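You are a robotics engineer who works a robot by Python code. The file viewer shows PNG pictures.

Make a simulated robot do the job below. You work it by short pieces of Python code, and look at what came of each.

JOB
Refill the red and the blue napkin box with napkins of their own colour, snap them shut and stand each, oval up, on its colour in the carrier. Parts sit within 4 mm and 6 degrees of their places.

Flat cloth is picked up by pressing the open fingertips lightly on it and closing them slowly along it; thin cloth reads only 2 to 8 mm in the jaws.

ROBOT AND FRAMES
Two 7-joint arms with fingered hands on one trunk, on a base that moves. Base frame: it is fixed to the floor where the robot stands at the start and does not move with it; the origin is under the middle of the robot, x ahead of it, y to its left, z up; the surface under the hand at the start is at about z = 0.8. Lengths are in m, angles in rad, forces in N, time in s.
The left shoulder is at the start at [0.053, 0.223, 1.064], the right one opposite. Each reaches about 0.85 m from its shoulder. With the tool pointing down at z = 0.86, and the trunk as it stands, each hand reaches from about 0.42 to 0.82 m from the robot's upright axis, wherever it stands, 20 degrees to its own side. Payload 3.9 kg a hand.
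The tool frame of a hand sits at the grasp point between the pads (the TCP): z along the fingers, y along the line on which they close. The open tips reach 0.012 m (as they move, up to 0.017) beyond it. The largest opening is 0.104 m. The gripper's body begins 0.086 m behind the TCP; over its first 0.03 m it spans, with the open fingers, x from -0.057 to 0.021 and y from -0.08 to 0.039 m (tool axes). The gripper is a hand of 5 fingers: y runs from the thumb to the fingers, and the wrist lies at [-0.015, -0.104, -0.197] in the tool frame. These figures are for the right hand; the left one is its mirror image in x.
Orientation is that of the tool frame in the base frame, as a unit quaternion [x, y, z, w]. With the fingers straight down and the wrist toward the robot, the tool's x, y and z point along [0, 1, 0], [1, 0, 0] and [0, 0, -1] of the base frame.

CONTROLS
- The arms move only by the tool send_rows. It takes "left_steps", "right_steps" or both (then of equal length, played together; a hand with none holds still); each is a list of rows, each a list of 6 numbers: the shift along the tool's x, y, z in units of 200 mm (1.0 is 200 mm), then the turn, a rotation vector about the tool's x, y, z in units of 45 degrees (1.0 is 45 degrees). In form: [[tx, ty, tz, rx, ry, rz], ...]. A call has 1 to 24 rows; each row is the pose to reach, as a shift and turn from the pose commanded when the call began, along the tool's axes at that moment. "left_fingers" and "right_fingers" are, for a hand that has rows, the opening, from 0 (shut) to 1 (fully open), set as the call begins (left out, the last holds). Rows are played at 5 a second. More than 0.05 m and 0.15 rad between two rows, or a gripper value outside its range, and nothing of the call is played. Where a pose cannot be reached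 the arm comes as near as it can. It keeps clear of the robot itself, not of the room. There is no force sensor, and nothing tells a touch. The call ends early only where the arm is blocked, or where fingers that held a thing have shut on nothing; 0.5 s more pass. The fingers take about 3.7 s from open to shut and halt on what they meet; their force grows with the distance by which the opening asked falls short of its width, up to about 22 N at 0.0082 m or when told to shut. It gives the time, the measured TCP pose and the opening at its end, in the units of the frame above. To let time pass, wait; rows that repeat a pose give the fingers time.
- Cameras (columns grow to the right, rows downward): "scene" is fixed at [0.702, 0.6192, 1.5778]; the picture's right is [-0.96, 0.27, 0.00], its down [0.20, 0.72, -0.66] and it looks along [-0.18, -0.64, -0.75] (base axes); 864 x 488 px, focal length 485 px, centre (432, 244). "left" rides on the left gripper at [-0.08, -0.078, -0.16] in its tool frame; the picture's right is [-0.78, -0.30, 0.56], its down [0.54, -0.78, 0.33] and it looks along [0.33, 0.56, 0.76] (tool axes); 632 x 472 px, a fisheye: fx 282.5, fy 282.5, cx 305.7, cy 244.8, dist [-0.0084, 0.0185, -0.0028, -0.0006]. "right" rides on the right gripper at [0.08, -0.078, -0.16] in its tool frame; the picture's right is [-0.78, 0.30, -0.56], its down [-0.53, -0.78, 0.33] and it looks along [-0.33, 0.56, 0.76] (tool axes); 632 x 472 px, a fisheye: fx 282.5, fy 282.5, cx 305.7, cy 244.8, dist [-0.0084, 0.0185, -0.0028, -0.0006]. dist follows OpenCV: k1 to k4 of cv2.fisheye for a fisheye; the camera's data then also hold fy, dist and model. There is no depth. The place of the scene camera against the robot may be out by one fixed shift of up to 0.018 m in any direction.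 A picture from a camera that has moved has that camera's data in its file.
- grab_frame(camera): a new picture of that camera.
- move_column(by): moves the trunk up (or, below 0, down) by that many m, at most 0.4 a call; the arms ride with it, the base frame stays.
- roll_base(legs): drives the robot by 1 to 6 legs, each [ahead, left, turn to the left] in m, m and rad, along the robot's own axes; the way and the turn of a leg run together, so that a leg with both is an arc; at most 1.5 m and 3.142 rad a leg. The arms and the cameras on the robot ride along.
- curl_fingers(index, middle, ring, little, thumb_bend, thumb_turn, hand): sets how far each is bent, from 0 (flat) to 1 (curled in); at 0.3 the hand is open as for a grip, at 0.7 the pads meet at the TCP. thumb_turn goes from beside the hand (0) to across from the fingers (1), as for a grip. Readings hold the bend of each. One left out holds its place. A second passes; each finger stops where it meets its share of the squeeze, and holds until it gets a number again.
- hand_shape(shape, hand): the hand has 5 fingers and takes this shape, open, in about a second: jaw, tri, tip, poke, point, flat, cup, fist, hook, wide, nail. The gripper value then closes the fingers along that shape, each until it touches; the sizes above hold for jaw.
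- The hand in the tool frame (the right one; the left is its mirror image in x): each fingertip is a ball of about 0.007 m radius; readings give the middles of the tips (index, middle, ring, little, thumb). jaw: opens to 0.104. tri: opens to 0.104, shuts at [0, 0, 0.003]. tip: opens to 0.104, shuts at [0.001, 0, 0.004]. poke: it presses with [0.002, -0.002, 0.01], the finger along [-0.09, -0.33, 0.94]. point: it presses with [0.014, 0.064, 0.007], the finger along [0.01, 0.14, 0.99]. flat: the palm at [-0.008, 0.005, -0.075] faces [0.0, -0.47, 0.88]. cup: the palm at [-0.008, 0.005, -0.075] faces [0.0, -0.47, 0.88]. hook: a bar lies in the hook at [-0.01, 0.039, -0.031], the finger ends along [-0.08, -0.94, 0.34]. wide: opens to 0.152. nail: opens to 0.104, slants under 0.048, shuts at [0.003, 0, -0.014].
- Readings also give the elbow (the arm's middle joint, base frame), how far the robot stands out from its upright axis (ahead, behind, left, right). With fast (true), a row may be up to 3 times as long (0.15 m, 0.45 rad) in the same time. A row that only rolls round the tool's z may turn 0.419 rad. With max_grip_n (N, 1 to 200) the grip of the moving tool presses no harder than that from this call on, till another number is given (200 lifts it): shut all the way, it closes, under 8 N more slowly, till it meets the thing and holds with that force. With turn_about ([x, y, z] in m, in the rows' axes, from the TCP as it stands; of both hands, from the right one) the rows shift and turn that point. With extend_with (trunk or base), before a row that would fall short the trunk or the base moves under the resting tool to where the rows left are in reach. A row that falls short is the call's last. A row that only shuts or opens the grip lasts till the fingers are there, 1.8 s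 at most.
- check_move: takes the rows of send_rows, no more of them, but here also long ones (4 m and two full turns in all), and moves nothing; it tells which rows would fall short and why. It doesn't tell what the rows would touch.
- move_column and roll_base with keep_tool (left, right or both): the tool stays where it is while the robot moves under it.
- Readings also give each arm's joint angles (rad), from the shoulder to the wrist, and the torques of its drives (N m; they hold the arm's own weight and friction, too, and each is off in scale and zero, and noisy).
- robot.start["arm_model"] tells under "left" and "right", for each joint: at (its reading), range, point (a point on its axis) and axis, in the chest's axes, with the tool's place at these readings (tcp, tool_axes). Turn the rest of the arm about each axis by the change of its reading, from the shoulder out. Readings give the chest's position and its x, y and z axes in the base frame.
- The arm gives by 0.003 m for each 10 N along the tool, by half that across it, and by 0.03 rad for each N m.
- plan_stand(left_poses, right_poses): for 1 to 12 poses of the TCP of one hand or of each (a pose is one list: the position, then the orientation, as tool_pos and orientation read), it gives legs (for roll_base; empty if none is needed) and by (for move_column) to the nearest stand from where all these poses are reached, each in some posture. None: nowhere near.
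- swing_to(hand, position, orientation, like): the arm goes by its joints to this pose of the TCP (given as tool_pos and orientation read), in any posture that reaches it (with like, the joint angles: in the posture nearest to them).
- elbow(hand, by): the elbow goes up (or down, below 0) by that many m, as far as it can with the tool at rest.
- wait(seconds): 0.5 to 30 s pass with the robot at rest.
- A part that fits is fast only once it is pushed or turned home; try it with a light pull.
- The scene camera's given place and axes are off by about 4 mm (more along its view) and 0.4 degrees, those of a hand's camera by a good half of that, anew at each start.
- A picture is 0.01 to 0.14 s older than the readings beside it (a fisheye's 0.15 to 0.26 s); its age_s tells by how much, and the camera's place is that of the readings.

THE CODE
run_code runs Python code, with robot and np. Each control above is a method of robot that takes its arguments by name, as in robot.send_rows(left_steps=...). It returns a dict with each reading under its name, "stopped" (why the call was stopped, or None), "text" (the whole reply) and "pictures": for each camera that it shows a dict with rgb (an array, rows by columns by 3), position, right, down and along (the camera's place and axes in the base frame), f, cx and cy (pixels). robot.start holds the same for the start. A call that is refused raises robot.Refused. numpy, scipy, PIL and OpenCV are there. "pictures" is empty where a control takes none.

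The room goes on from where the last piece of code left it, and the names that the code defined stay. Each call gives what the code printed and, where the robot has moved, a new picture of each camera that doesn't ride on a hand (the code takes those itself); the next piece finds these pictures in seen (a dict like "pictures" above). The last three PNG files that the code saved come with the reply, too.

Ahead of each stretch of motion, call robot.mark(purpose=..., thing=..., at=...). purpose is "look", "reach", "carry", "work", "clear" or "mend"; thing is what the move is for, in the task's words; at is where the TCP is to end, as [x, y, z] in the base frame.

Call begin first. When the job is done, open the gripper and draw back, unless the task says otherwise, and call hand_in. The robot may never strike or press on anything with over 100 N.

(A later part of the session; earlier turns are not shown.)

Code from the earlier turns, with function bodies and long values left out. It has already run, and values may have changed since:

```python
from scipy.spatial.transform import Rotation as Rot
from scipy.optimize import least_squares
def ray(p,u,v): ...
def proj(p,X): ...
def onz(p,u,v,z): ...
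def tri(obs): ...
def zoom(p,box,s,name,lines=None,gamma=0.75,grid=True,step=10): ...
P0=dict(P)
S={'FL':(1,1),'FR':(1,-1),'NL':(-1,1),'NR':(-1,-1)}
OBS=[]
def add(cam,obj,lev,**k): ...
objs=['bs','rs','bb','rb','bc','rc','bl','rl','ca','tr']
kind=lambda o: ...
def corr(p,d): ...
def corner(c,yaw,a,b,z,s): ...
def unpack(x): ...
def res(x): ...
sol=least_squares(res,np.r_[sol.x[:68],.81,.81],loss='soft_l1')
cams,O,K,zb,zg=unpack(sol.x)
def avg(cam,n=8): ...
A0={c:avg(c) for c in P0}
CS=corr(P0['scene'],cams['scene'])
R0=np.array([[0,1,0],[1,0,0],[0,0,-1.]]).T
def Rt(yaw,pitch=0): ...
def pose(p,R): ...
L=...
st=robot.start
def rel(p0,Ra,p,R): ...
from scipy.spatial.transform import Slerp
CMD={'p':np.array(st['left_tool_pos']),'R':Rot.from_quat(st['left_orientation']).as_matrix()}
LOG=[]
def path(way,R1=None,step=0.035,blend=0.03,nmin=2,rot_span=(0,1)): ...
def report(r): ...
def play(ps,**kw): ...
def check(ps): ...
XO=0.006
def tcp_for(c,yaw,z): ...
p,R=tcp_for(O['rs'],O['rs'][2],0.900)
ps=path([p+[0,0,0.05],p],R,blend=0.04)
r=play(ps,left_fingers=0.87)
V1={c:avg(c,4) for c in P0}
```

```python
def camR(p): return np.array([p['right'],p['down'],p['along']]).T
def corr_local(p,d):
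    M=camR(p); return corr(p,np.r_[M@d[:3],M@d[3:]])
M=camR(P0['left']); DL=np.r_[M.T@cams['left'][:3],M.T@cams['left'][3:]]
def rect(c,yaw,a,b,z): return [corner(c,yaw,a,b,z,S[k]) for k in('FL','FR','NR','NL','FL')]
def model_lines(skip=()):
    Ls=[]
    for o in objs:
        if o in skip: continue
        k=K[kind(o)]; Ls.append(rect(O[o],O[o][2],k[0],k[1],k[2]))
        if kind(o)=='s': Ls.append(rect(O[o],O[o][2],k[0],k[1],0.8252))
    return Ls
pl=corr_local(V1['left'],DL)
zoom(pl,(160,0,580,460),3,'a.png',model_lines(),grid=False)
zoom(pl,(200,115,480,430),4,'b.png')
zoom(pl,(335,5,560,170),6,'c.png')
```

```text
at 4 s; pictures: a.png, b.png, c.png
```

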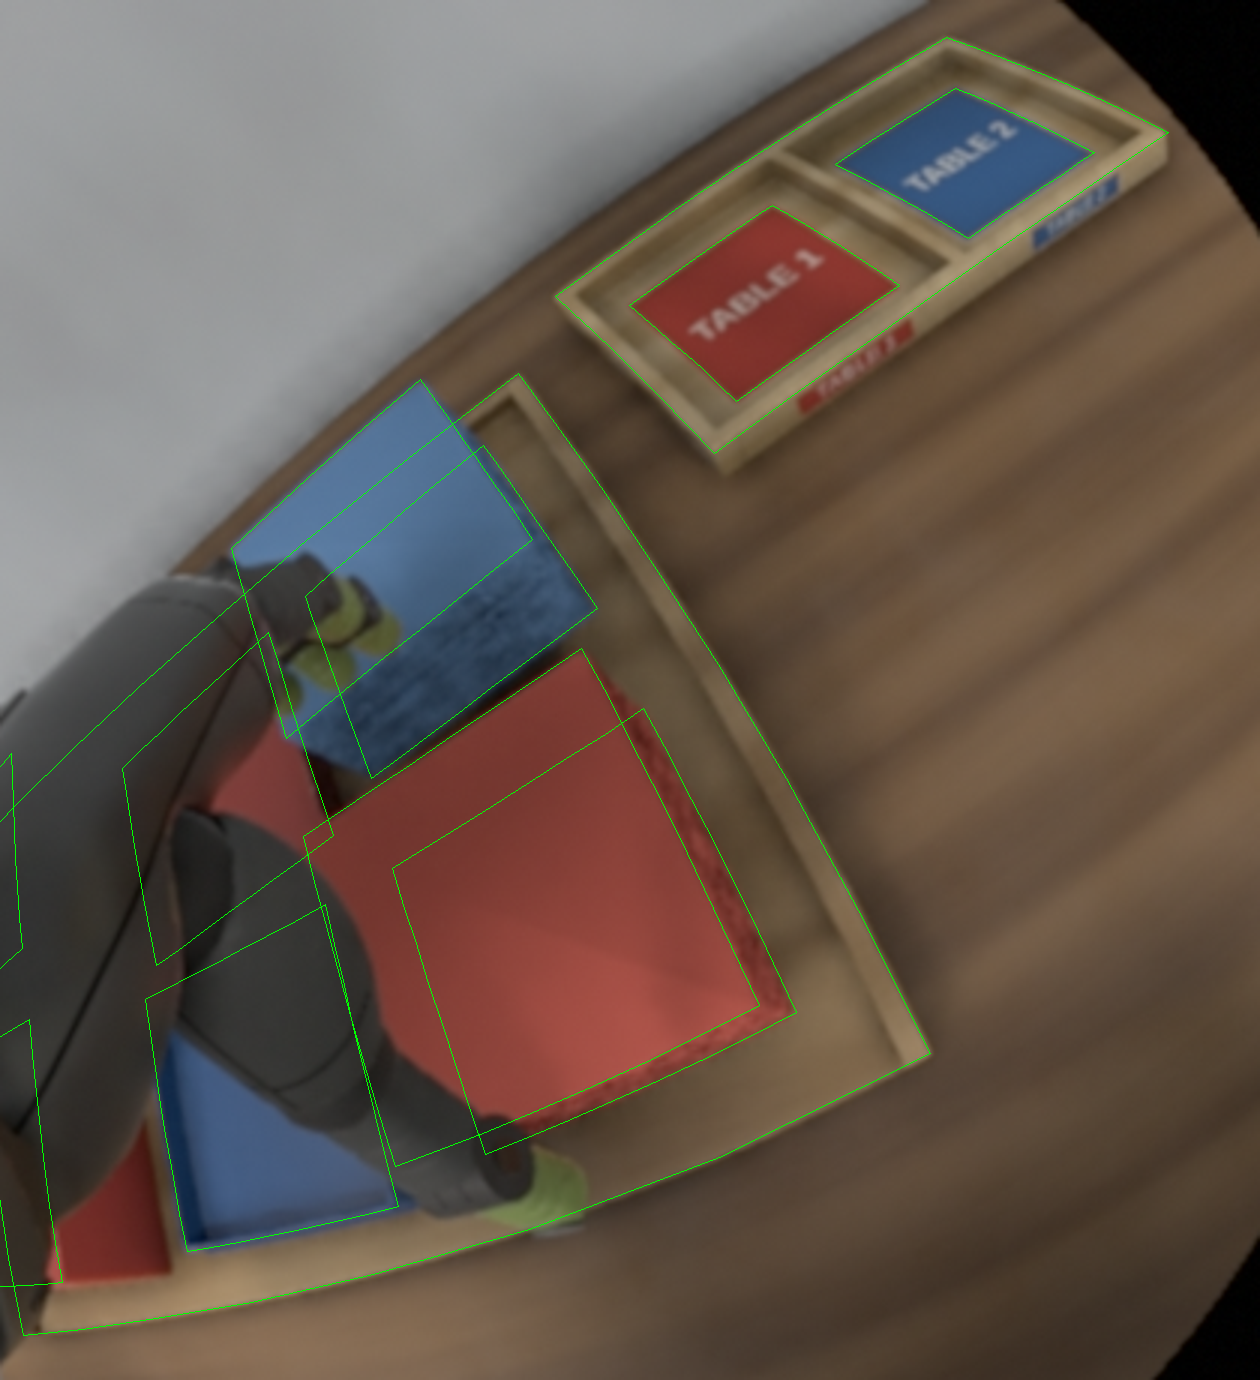

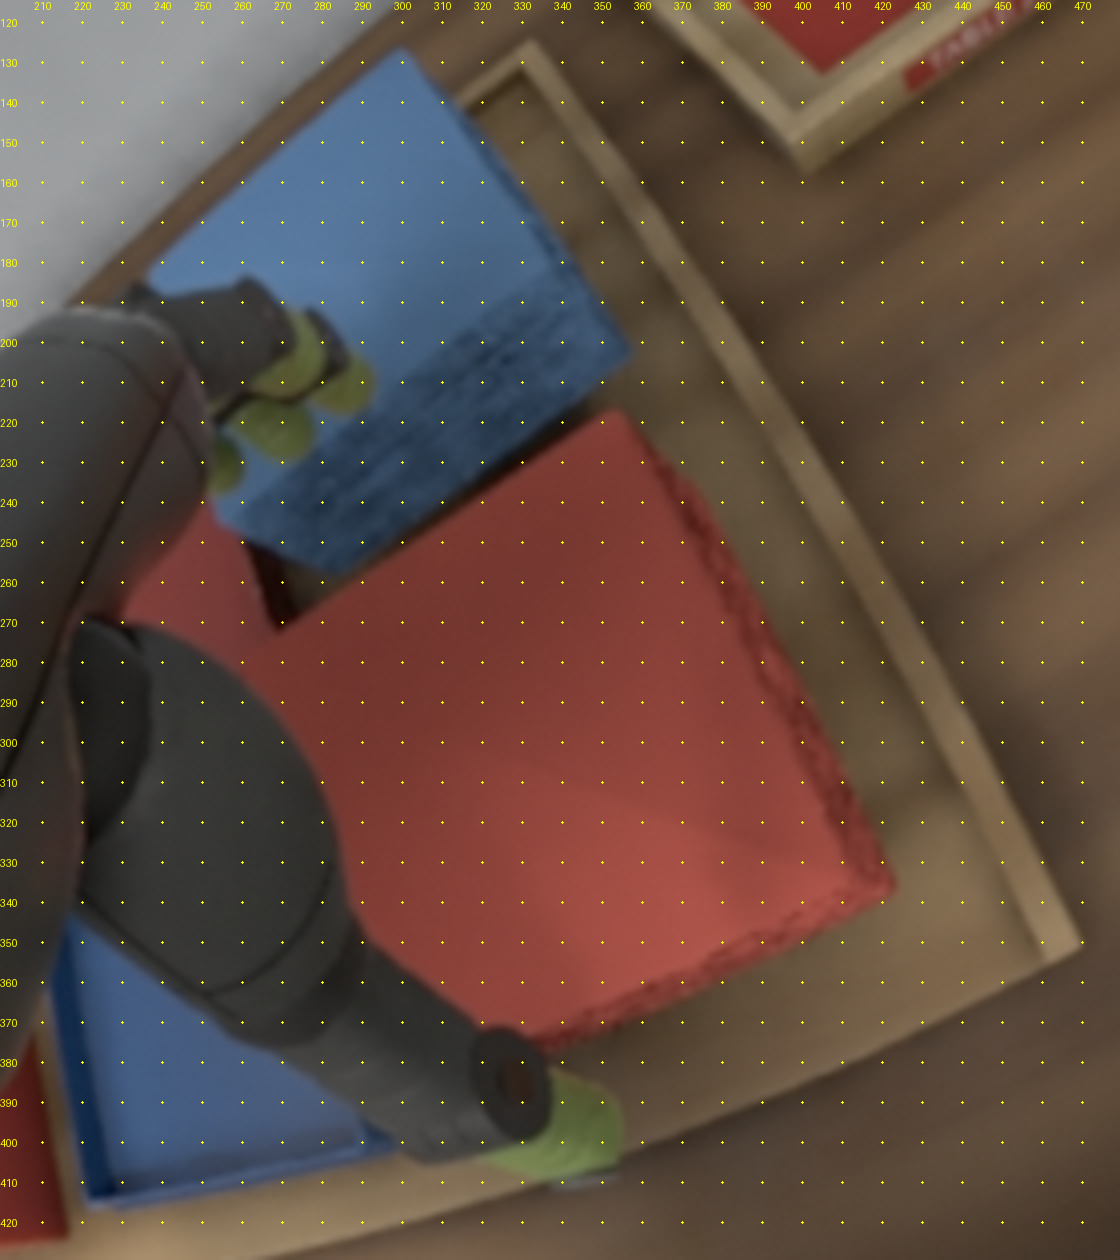

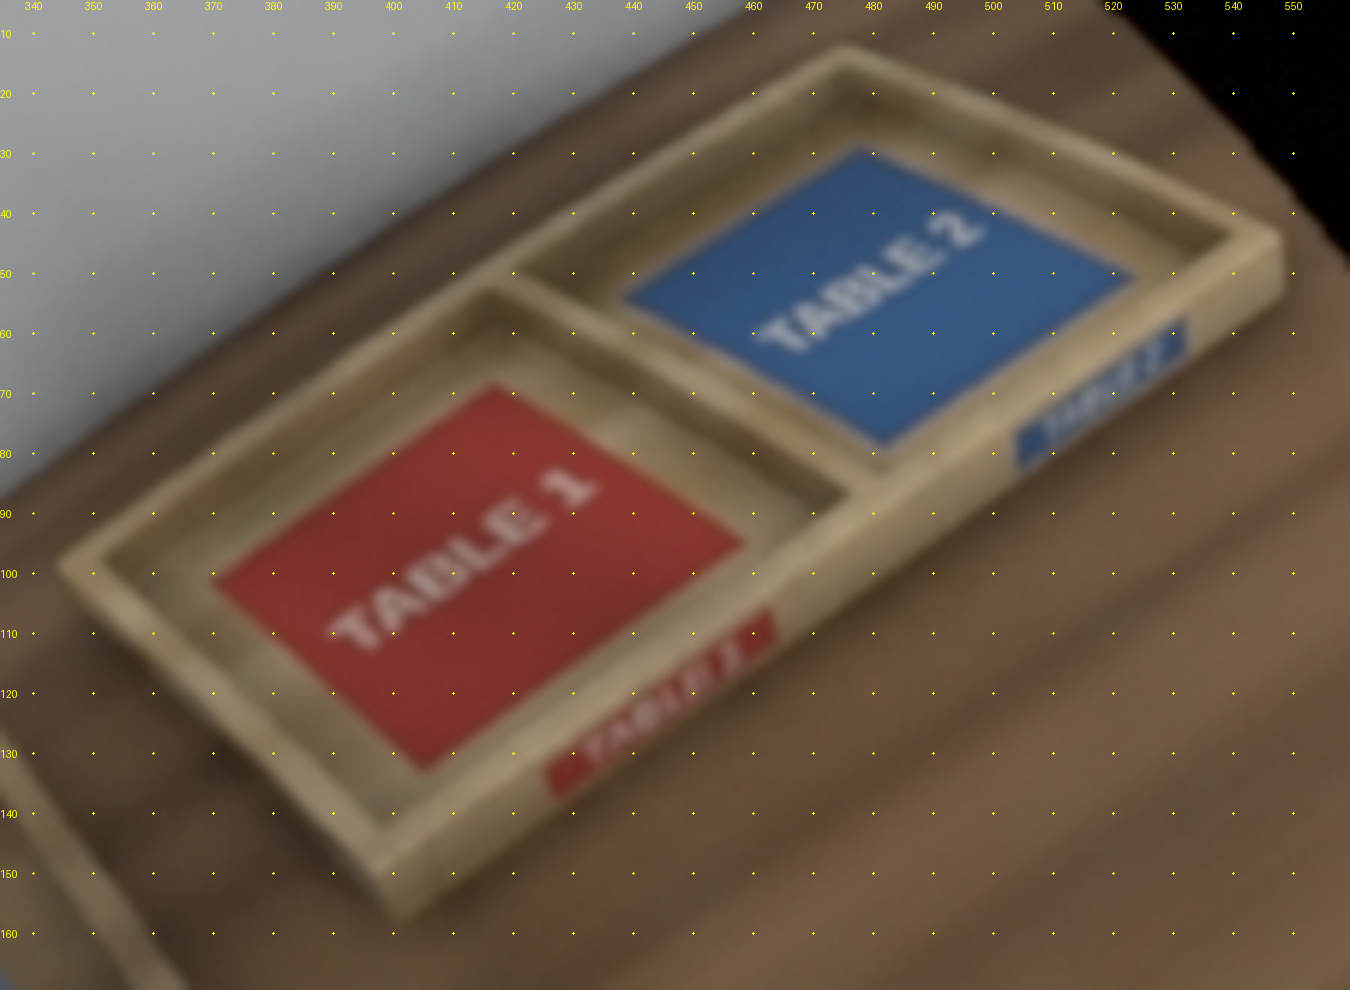

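```python
p,R=tcp_for(O['rs'][:2]+[0.0015,0],O['rs'][2]-np.radians(0.3),0.850)
r=play(path([p],R,step=0.018),left_fingers=0.81)
r=play([(p,R)]*2,left_fingers=0.60,max_grip_n=14)
V2={c:avg(c,4) for c in P0}
zoom(corr_local(V2['left'],DL),(180,140,520,460),4,'a.png',model_lines(),grid=False)
zoom(V2['right'],(0,60,240,300),5,'b.png',grid=False)
zoom(V2['scene'],(380,170,540,320),7,'c.png',grid=False)
```

```text
t 5.1 stopped None pos [0.4961 0.028  0.8485] err mm [-1.9  0.8 -1.5] rot err deg [ 0.05 -0.25  0.16] w 0.125
 tips [[-0.005, 0.0666, -0.0033], [0.0111, 0.0675, -0.0018], [0.0272, 0.0687, -0.0047], [0.0444, 0.0664, -0.0262], [0.0002, -0.0661, -0.0023]] bend [0.27, 0.25, 0.24, 0.17, 0.02, 1.0]
 q [1.538, 0.496, -1.419, 1.988, 0.826, -1.489, 1.251] tau [11.38, 0.03, 4.07, 1.21, -1.0, 0.6, 0.1]
t 6.3 stopped None pos [0.4982 0.0276 0.8515] err mm [0.2 0.4 1.5] rot err deg [ 0.02 -0.57  0.16] w 0.1106
 tips [[-0.0056, 0.0644, 0.0002], [0.0115, 0.0625, 0.0023], [0.0289, 0.0594, 0.0005], [0.0423, 0.0558, -0.0191], [-0.0014, -0.0616, 0.0002]] bend [0.26, 0.29, 0.31, 0.3, 0.38, 0.97]
 q [1.539, 0.496, -1.419, 1.99, 0.827, -1.489, 1.251] tau [11.1, -0.65, 3.36, 0.5, -0.6, 0.25, 0.15]
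at 6 s; pictures: scene, a.png, b.png, c.png
```

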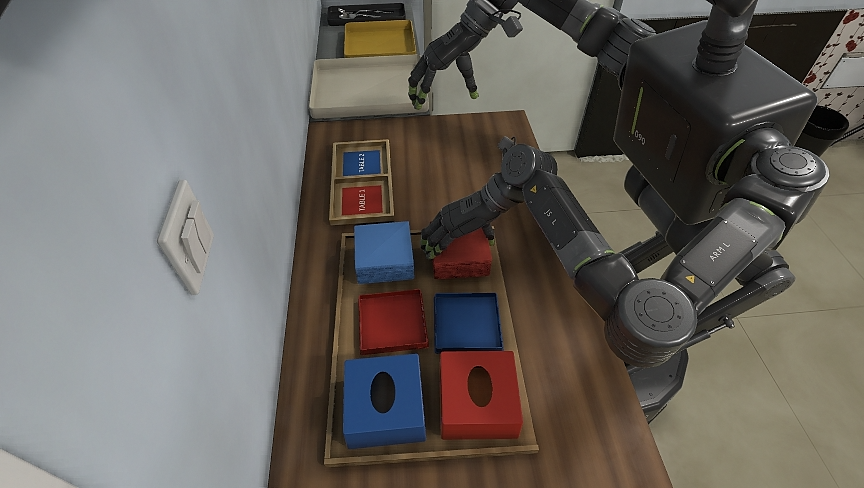

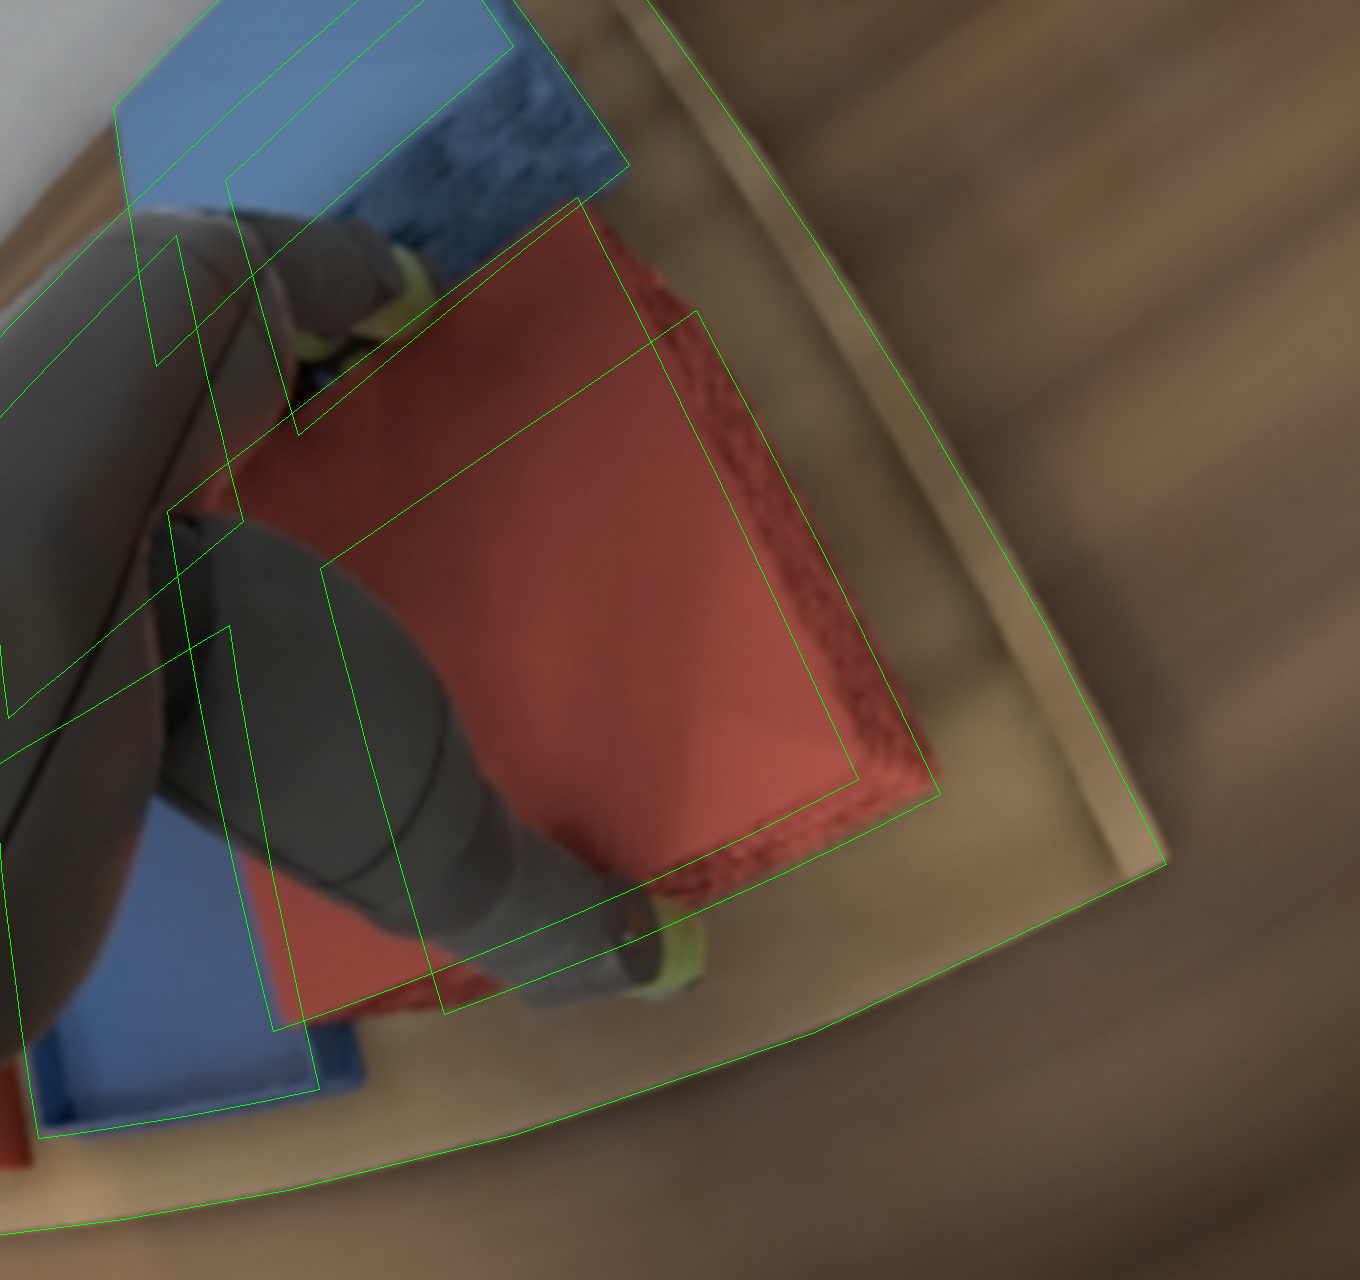

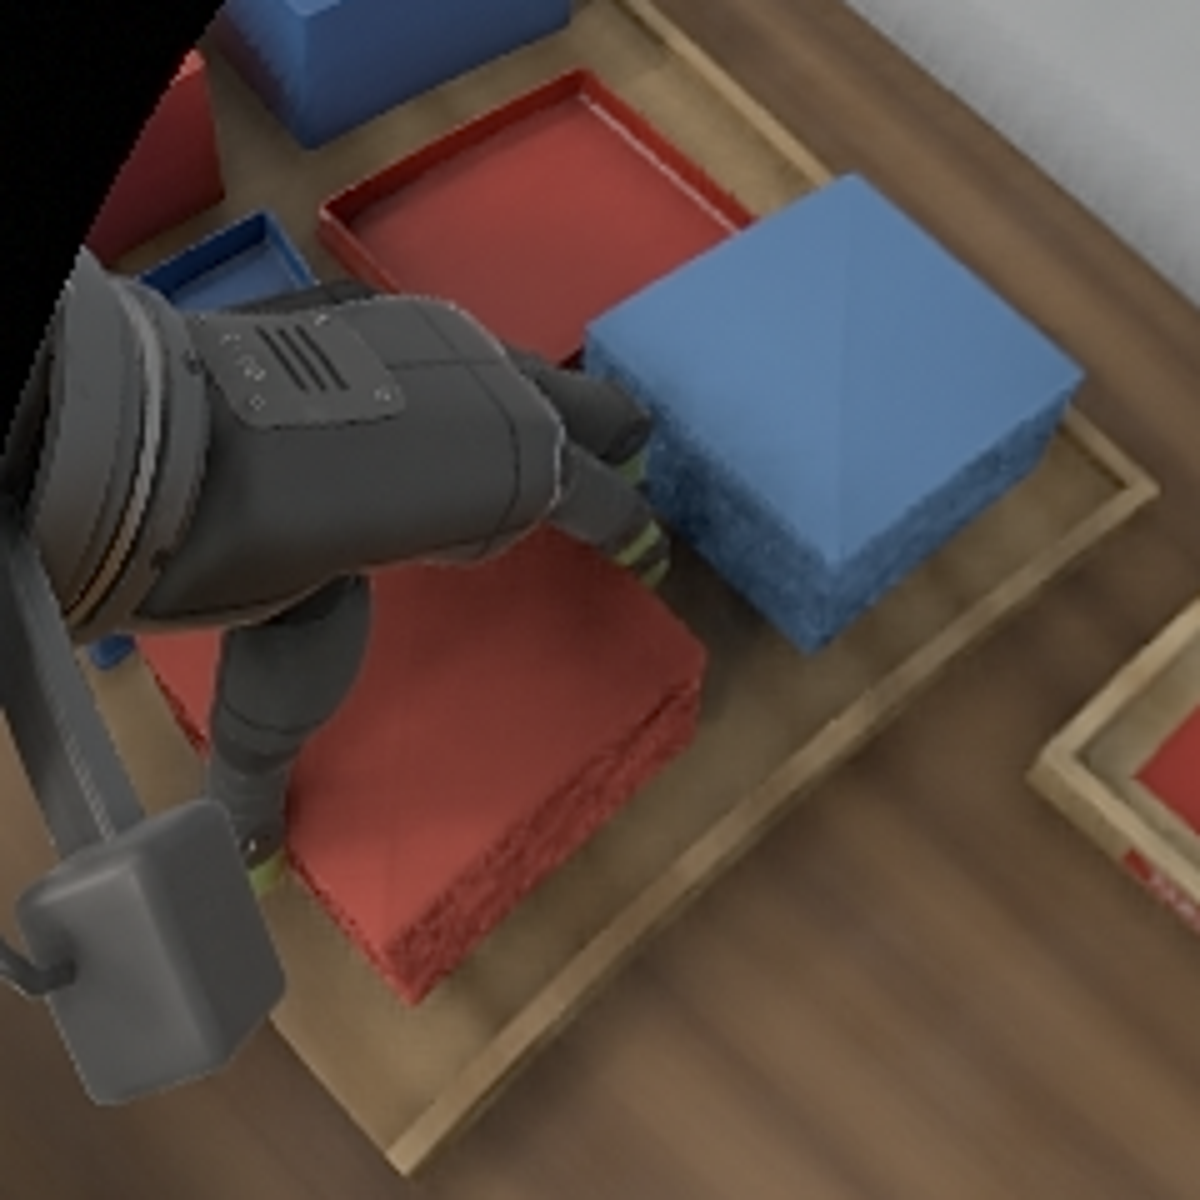

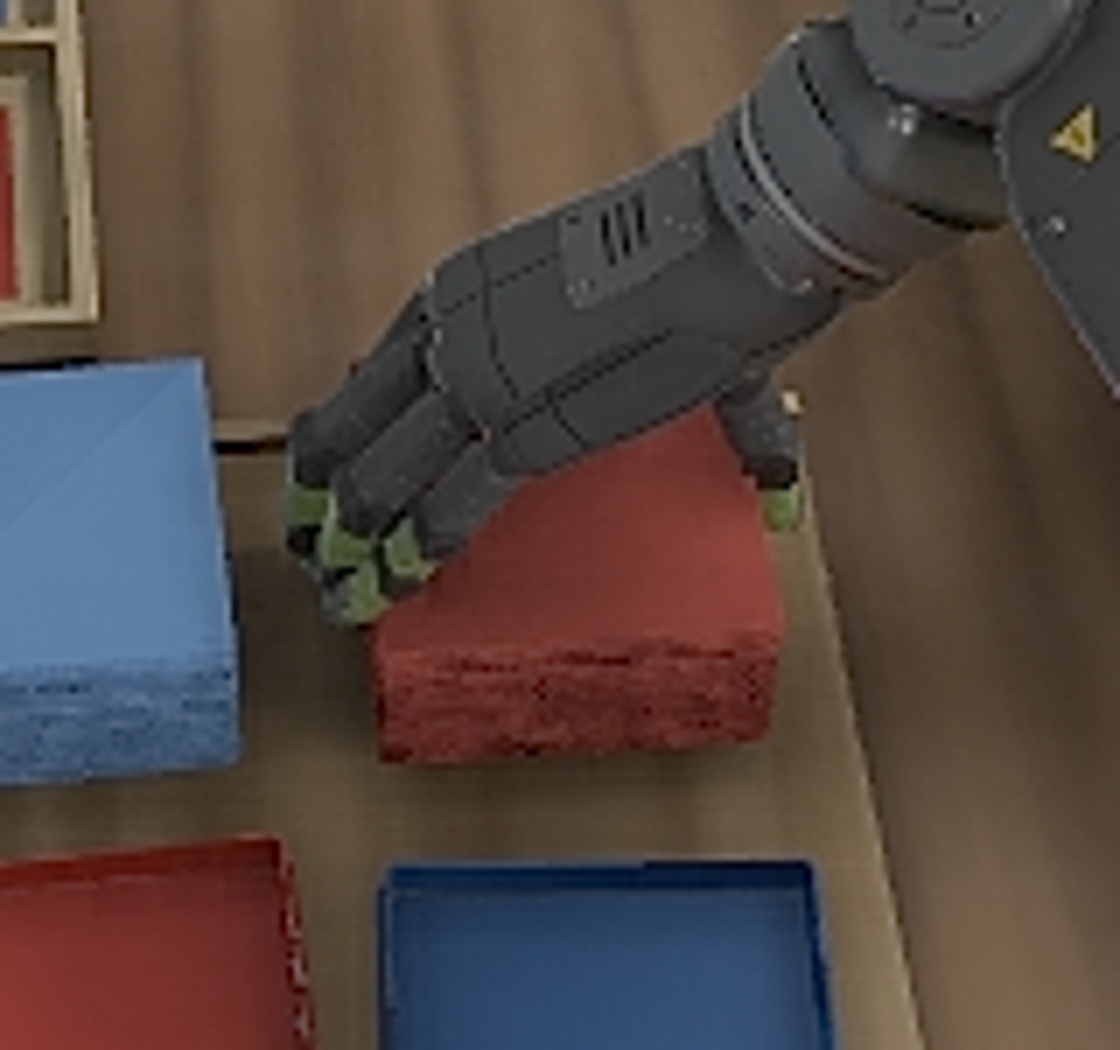

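```python
pt,Rtg=tcp_for(O['rb'],O['rb'][2],0.838)
robot.mark(purpose='carry',thing='red napkins',at=list(map(float,pt)))
r=play(path([CMD['p']+[0,0,0.035],CMD['p']+[0.006,0.02,0.062]],step=0.02))
V3={c:avg(c,4) for c in P0}
def tool(r): return np.array(r['left_tool_pos']),Rot.from_quat(r['left_orientation']).as_matrix()
zoom(corr_local(V3['left'],DL),(180,140,520,460),4,'a.png')
zoom(V3['right'],(0,40,240,280),5,'b.png')
zoom(V3['scene'],(380,160,540,310),7,'c.png')
```

```text
t 7.8 stopped None pos [0.5038 0.0476 0.9145] err mm [-0.2  0.4  2.5] rot err deg [-0.03 -0.32  0.16] w 0.109
 tips [[-0.0055, 0.0605, 0.001], [0.0113, 0.0602, 0.0035], [0.0264, 0.0592, 0.0002], [0.0433, 0.0568, -0.0193], [0.0008, -0.0607, 0.001]] bend [0.3, 0.3, 0.31, 0.31, 0.36, 0.97]
 q [1.646, 0.541, -1.326, 1.984, 0.983, -1.541, 1.173] tau [12.79, 0.05, 4.19, -0.91, -0.95, 0.75, 0.05]
at 8 s; pictures: scene, a.png, b.png, c.png
```

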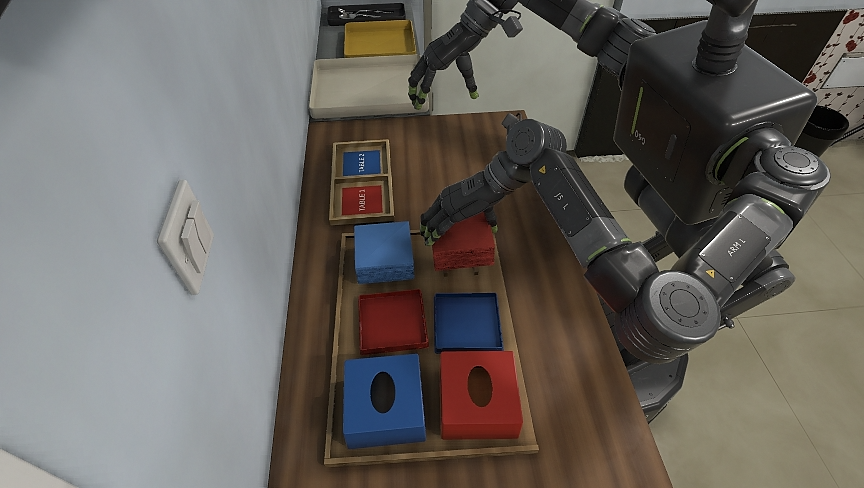

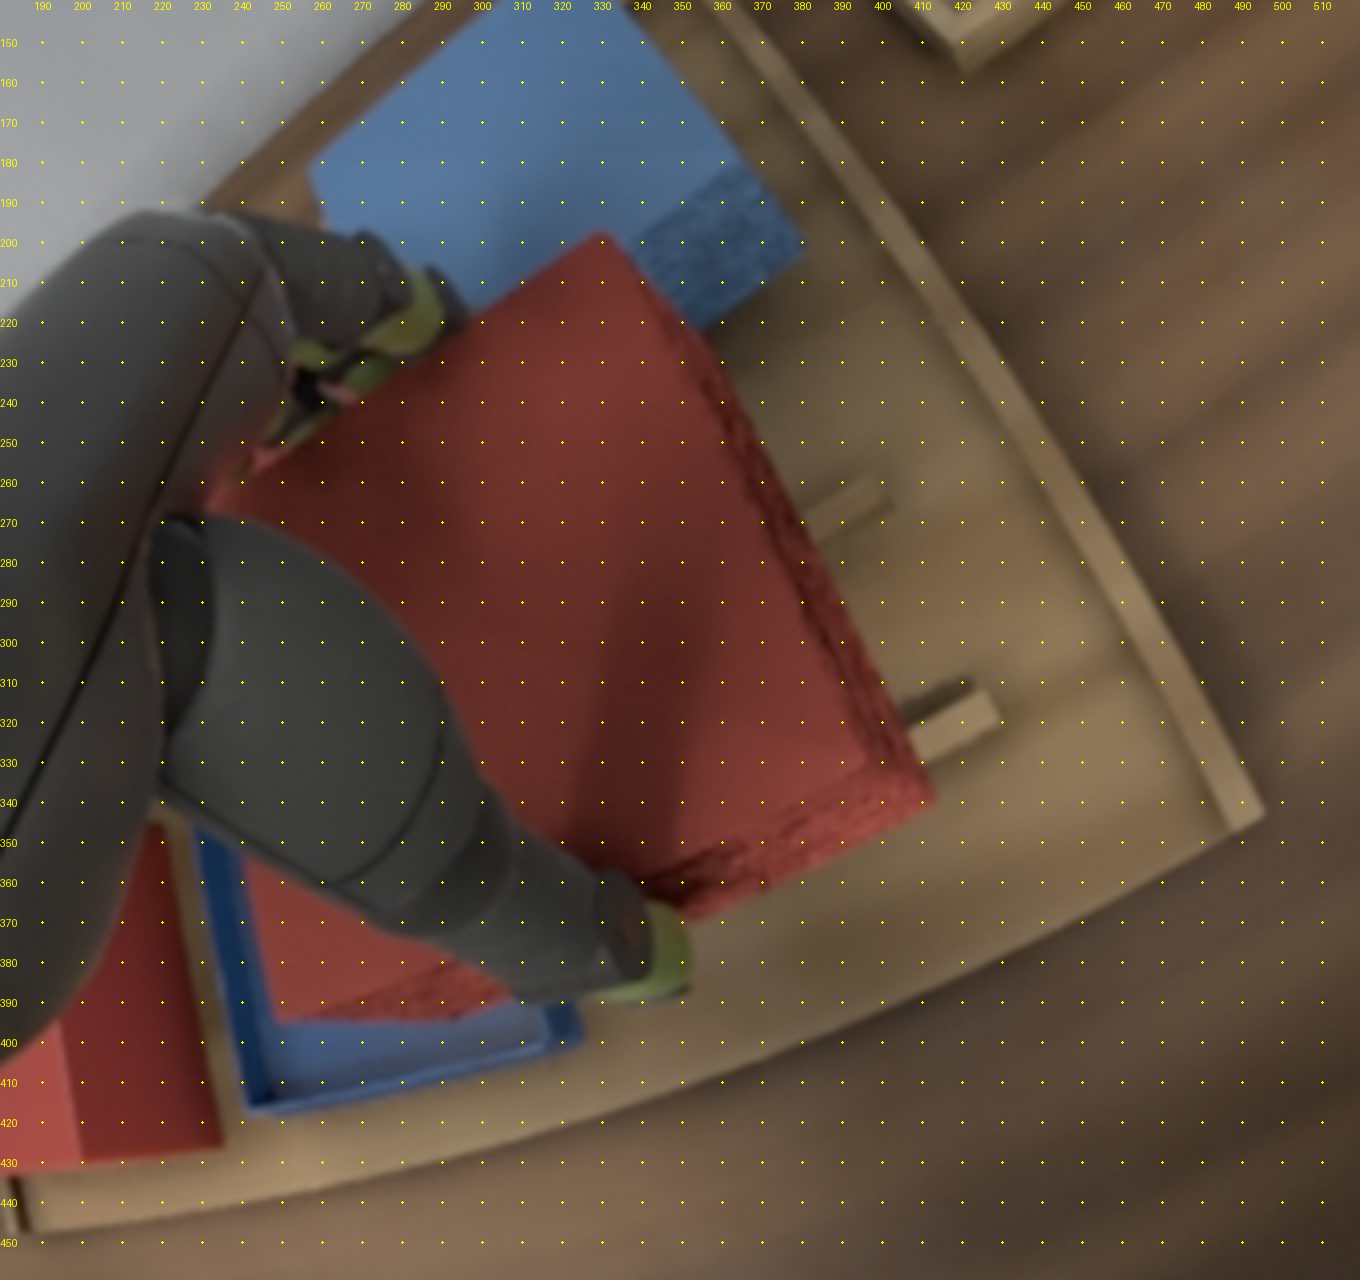

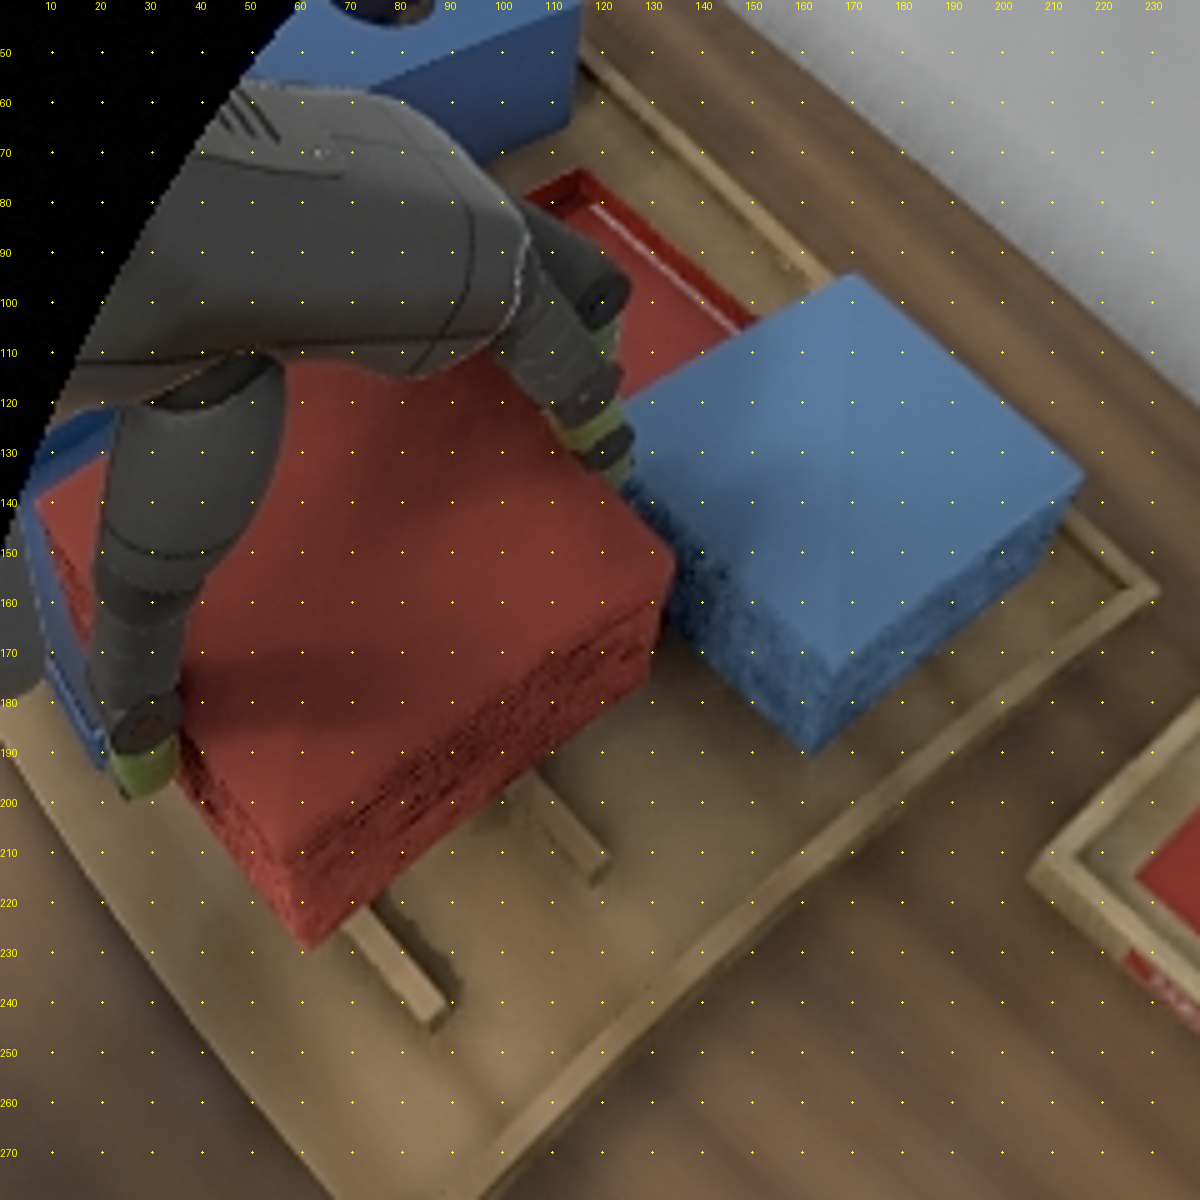

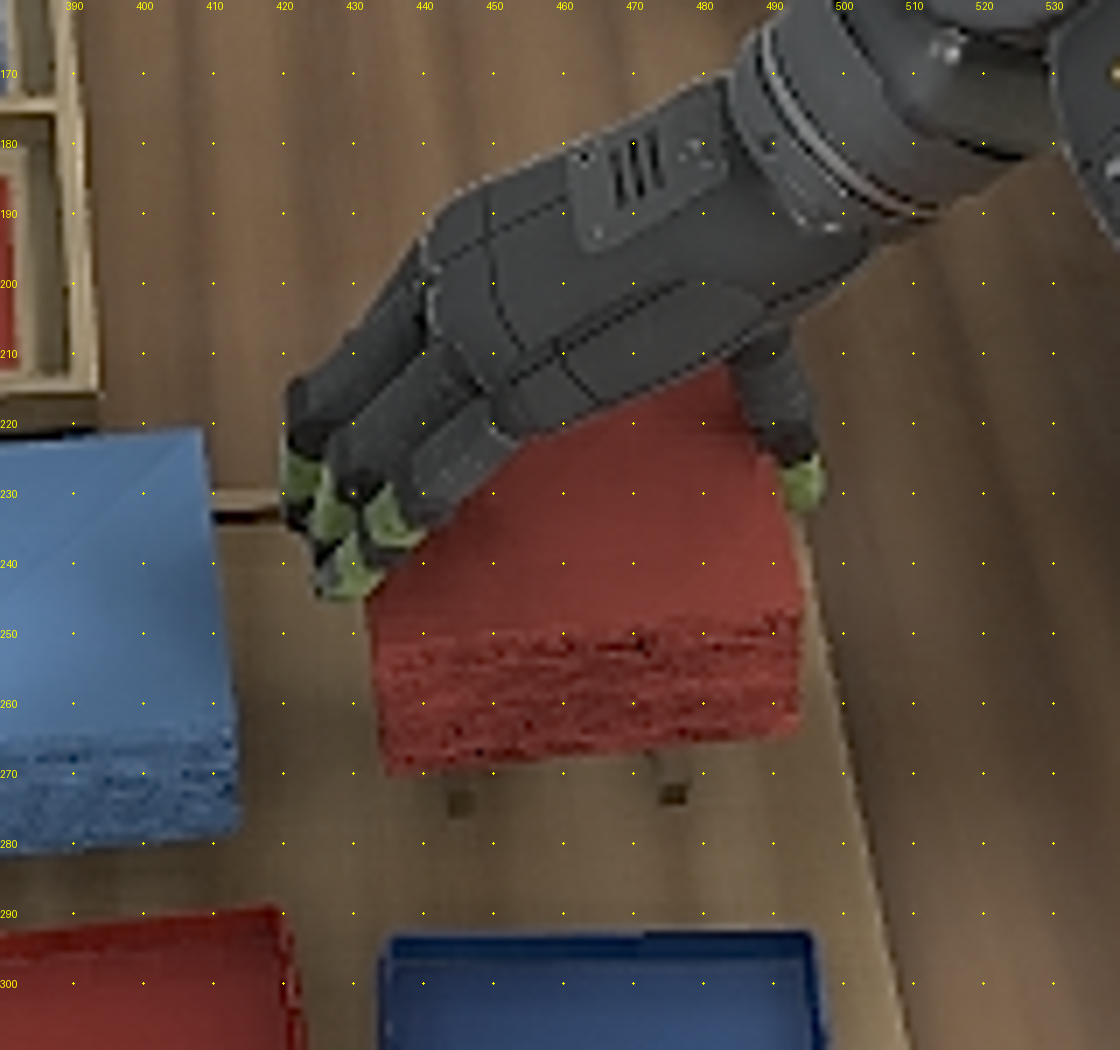

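```python
CR=corr(P0['right'],cams['right'])
def withrgb(c,p): q=dict(c); q['rgb']=p['rgb']; return q
def views(V): return {'left':corr_local(V['left'],DL),'right':withrgb(CR,V['right']),'scene':withrgb(CS,V['scene'])}
def bpt(x,dim,lev,c):  # x: bottom centre + rotvec
    return x[:3]+Rot.from_rotvec(x[3:6]).apply([S[c][0]*dim[0]/2,S[c][1]*dim[1]/2,dim[2] if lev=='t' else 0])
def fitbox(W,obs,dim,x0):
    f=lambda x:np.concatenate([proj(W[cam],bpt(x,dim,k[0],k[1:]))[0]-uv for cam,d in obs.items() for k,uv in d.items()])
    s=least_squares(f,x0,loss='soft_l1'); x=s.x
    print('bottom centre',x[:3],'yaw,pitch,roll',Rot.from_rotvec(x[3:]).as_euler('ZYX',degrees=True).round(2),'rms',np.sqrt(np.mean(s.fun**2)).round(2)); print(s.fun.round(1))
    return x
def boxlines(x,dim): return [[bpt(x,dim,l,k) for k in('FL','FR','NR','NL','FL')] for l in 'tb']+[[bpt(x,dim,l,k) for l in 'tb'] for k in S]
DS=(0.1064,0.1064,0.047)
W=views(V3)
ob={'left':dict(tFR=(330,196.3),tNR=(396,329),tNL=(248.5,395.5),bNR=(413.7,338.7),bNL=(293,394.5)),
'right':dict(tFR=(134.5,151.5),tNR=(56,211.5),tNL=(6.3,139.7),bNR=(61.7,229.7),bFR=(129,174.5)),
'scene':dict(tFL=(432.7,252),tNL=(494.5,246.5),bFL=(434.5,270.5),bNL=(493.3,264.3))}
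x=fitbox(W,ob,DS,np.r_[0.5,0.05,0.88,0,0,-.2])
fitbox(W,{'left':ob['left']},DS,x)
tp,tR=tool(r); print(tR.T@(x[:3]-tp))
for i in range(3):
    g=robot.grab_frame(camera='left'); print(g.keys(), g['pictures']['left']['position'])
print(V3['left']['position'],tR.T@(V3['left']['position']-tp), V3['right']['position'])
```

```text
bottom centre [0.505  0.0557 0.8824] yaw,pitch,roll [-10.65   3.36   2.6 ] rms 0.9
[-0.1  0.1  0.1  1.   0.8  0.2  0.4  0.8 -2.8  1.   1.2 -0.1  0.9 -1.9  1.3  0.5  0.9 -0.3  1.2  0.   0.   0.5 -0.2 -0.3 -0.2 -0.3  0.2 -0.2]
bottom centre [0.5053 0.0553 0.8818] yaw,pitch,roll [-10.62   3.48   2.21] rms 0.84
[-0.2 -0.1 -0.2  0.1  1.5 -0.4  0.6  0.  -2.   0.4]
[ 0.0081 -0.0007  0.0321]
dict_keys(['stopped', 'text', 'taken', 'pictures']) [ 0.4115 -0.0169  1.0729]
dict_keys(['stopped', 'text', 'taken', 'pictures']) [ 0.4115 -0.0169  1.0729]
dict_keys(['stopped', 'text', 'taken', 'pictures']) [ 0.4115 -0.0169  1.0729]
[ 0.4115 -0.0169  1.0729] [-0.0821 -0.0761 -0.1589] [ 0.3841 -0.118   1.1896]
at 8 s; pictures: none, as the robot has not moved
```

```python
def target(x,c,yaw,z):
    dR=Rot.from_euler('z',yaw).as_matrix()@Rot.from_rotvec(x[3:6]).as_matrix().T
    return np.r_[c[:2],z]+dR@(CMD['p']-x[:3]),dR@CMD['R']
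p,R=target(x,O['rb'],O['rb'][2],0.833)
print(p)
ps=path([[0.56,0.115,0.922],p+[0,0.002,0.05],p],R,step=0.028,blend=0.035,rot_span=(0,0.7)); check(ps)
r=play(ps)
V4={c:avg(c,4) for c in P0}; W=views(V4)
zoom(W['left'],(220,170,480,430),5,'a.png')
zoom(W['right'],(30,30,190,170),8,'b.png')
zoom(W['scene'],(340,240,460,365),9,'c.png')
```

```text
[0.6551 0.131  0.863 ]
every row is in reach
left fingertips at the last pose, as now bent (base frame): [[0.713, 0.114, 0.867], [0.715, 0.131, 0.864], [0.717, 0.147, 0.866], [0.717, 0.164, 0.884], [0.594, 0.142, 0.859]]
t 10.6 stopped None pos [0.6545 0.1329 0.8643] err mm [-0.6  1.9  1.3] rot err deg [-0.13 -0.2   0.04] w 0.1001
 tips [[-0.0056, 0.0631, 0.0011], [0.0113, 0.0606, 0.0028], [0.0268, 0.0599, 0.0004], [0.0436, 0.0552, -0.018], [-0.0002, -0.0593, 0.0009]] bend [0.29, 0.29, 0.3, 0.33, 0.36, 0.97]
 q [1.545, 0.599, -1.326, 1.491, 0.97, -1.134, 0.777] tau [14.18, 1.21, 4.39, 1.1, -0.63, 1.2, 0.09]
at 11 s; pictures: scene, a.png, b.png, c.png
```

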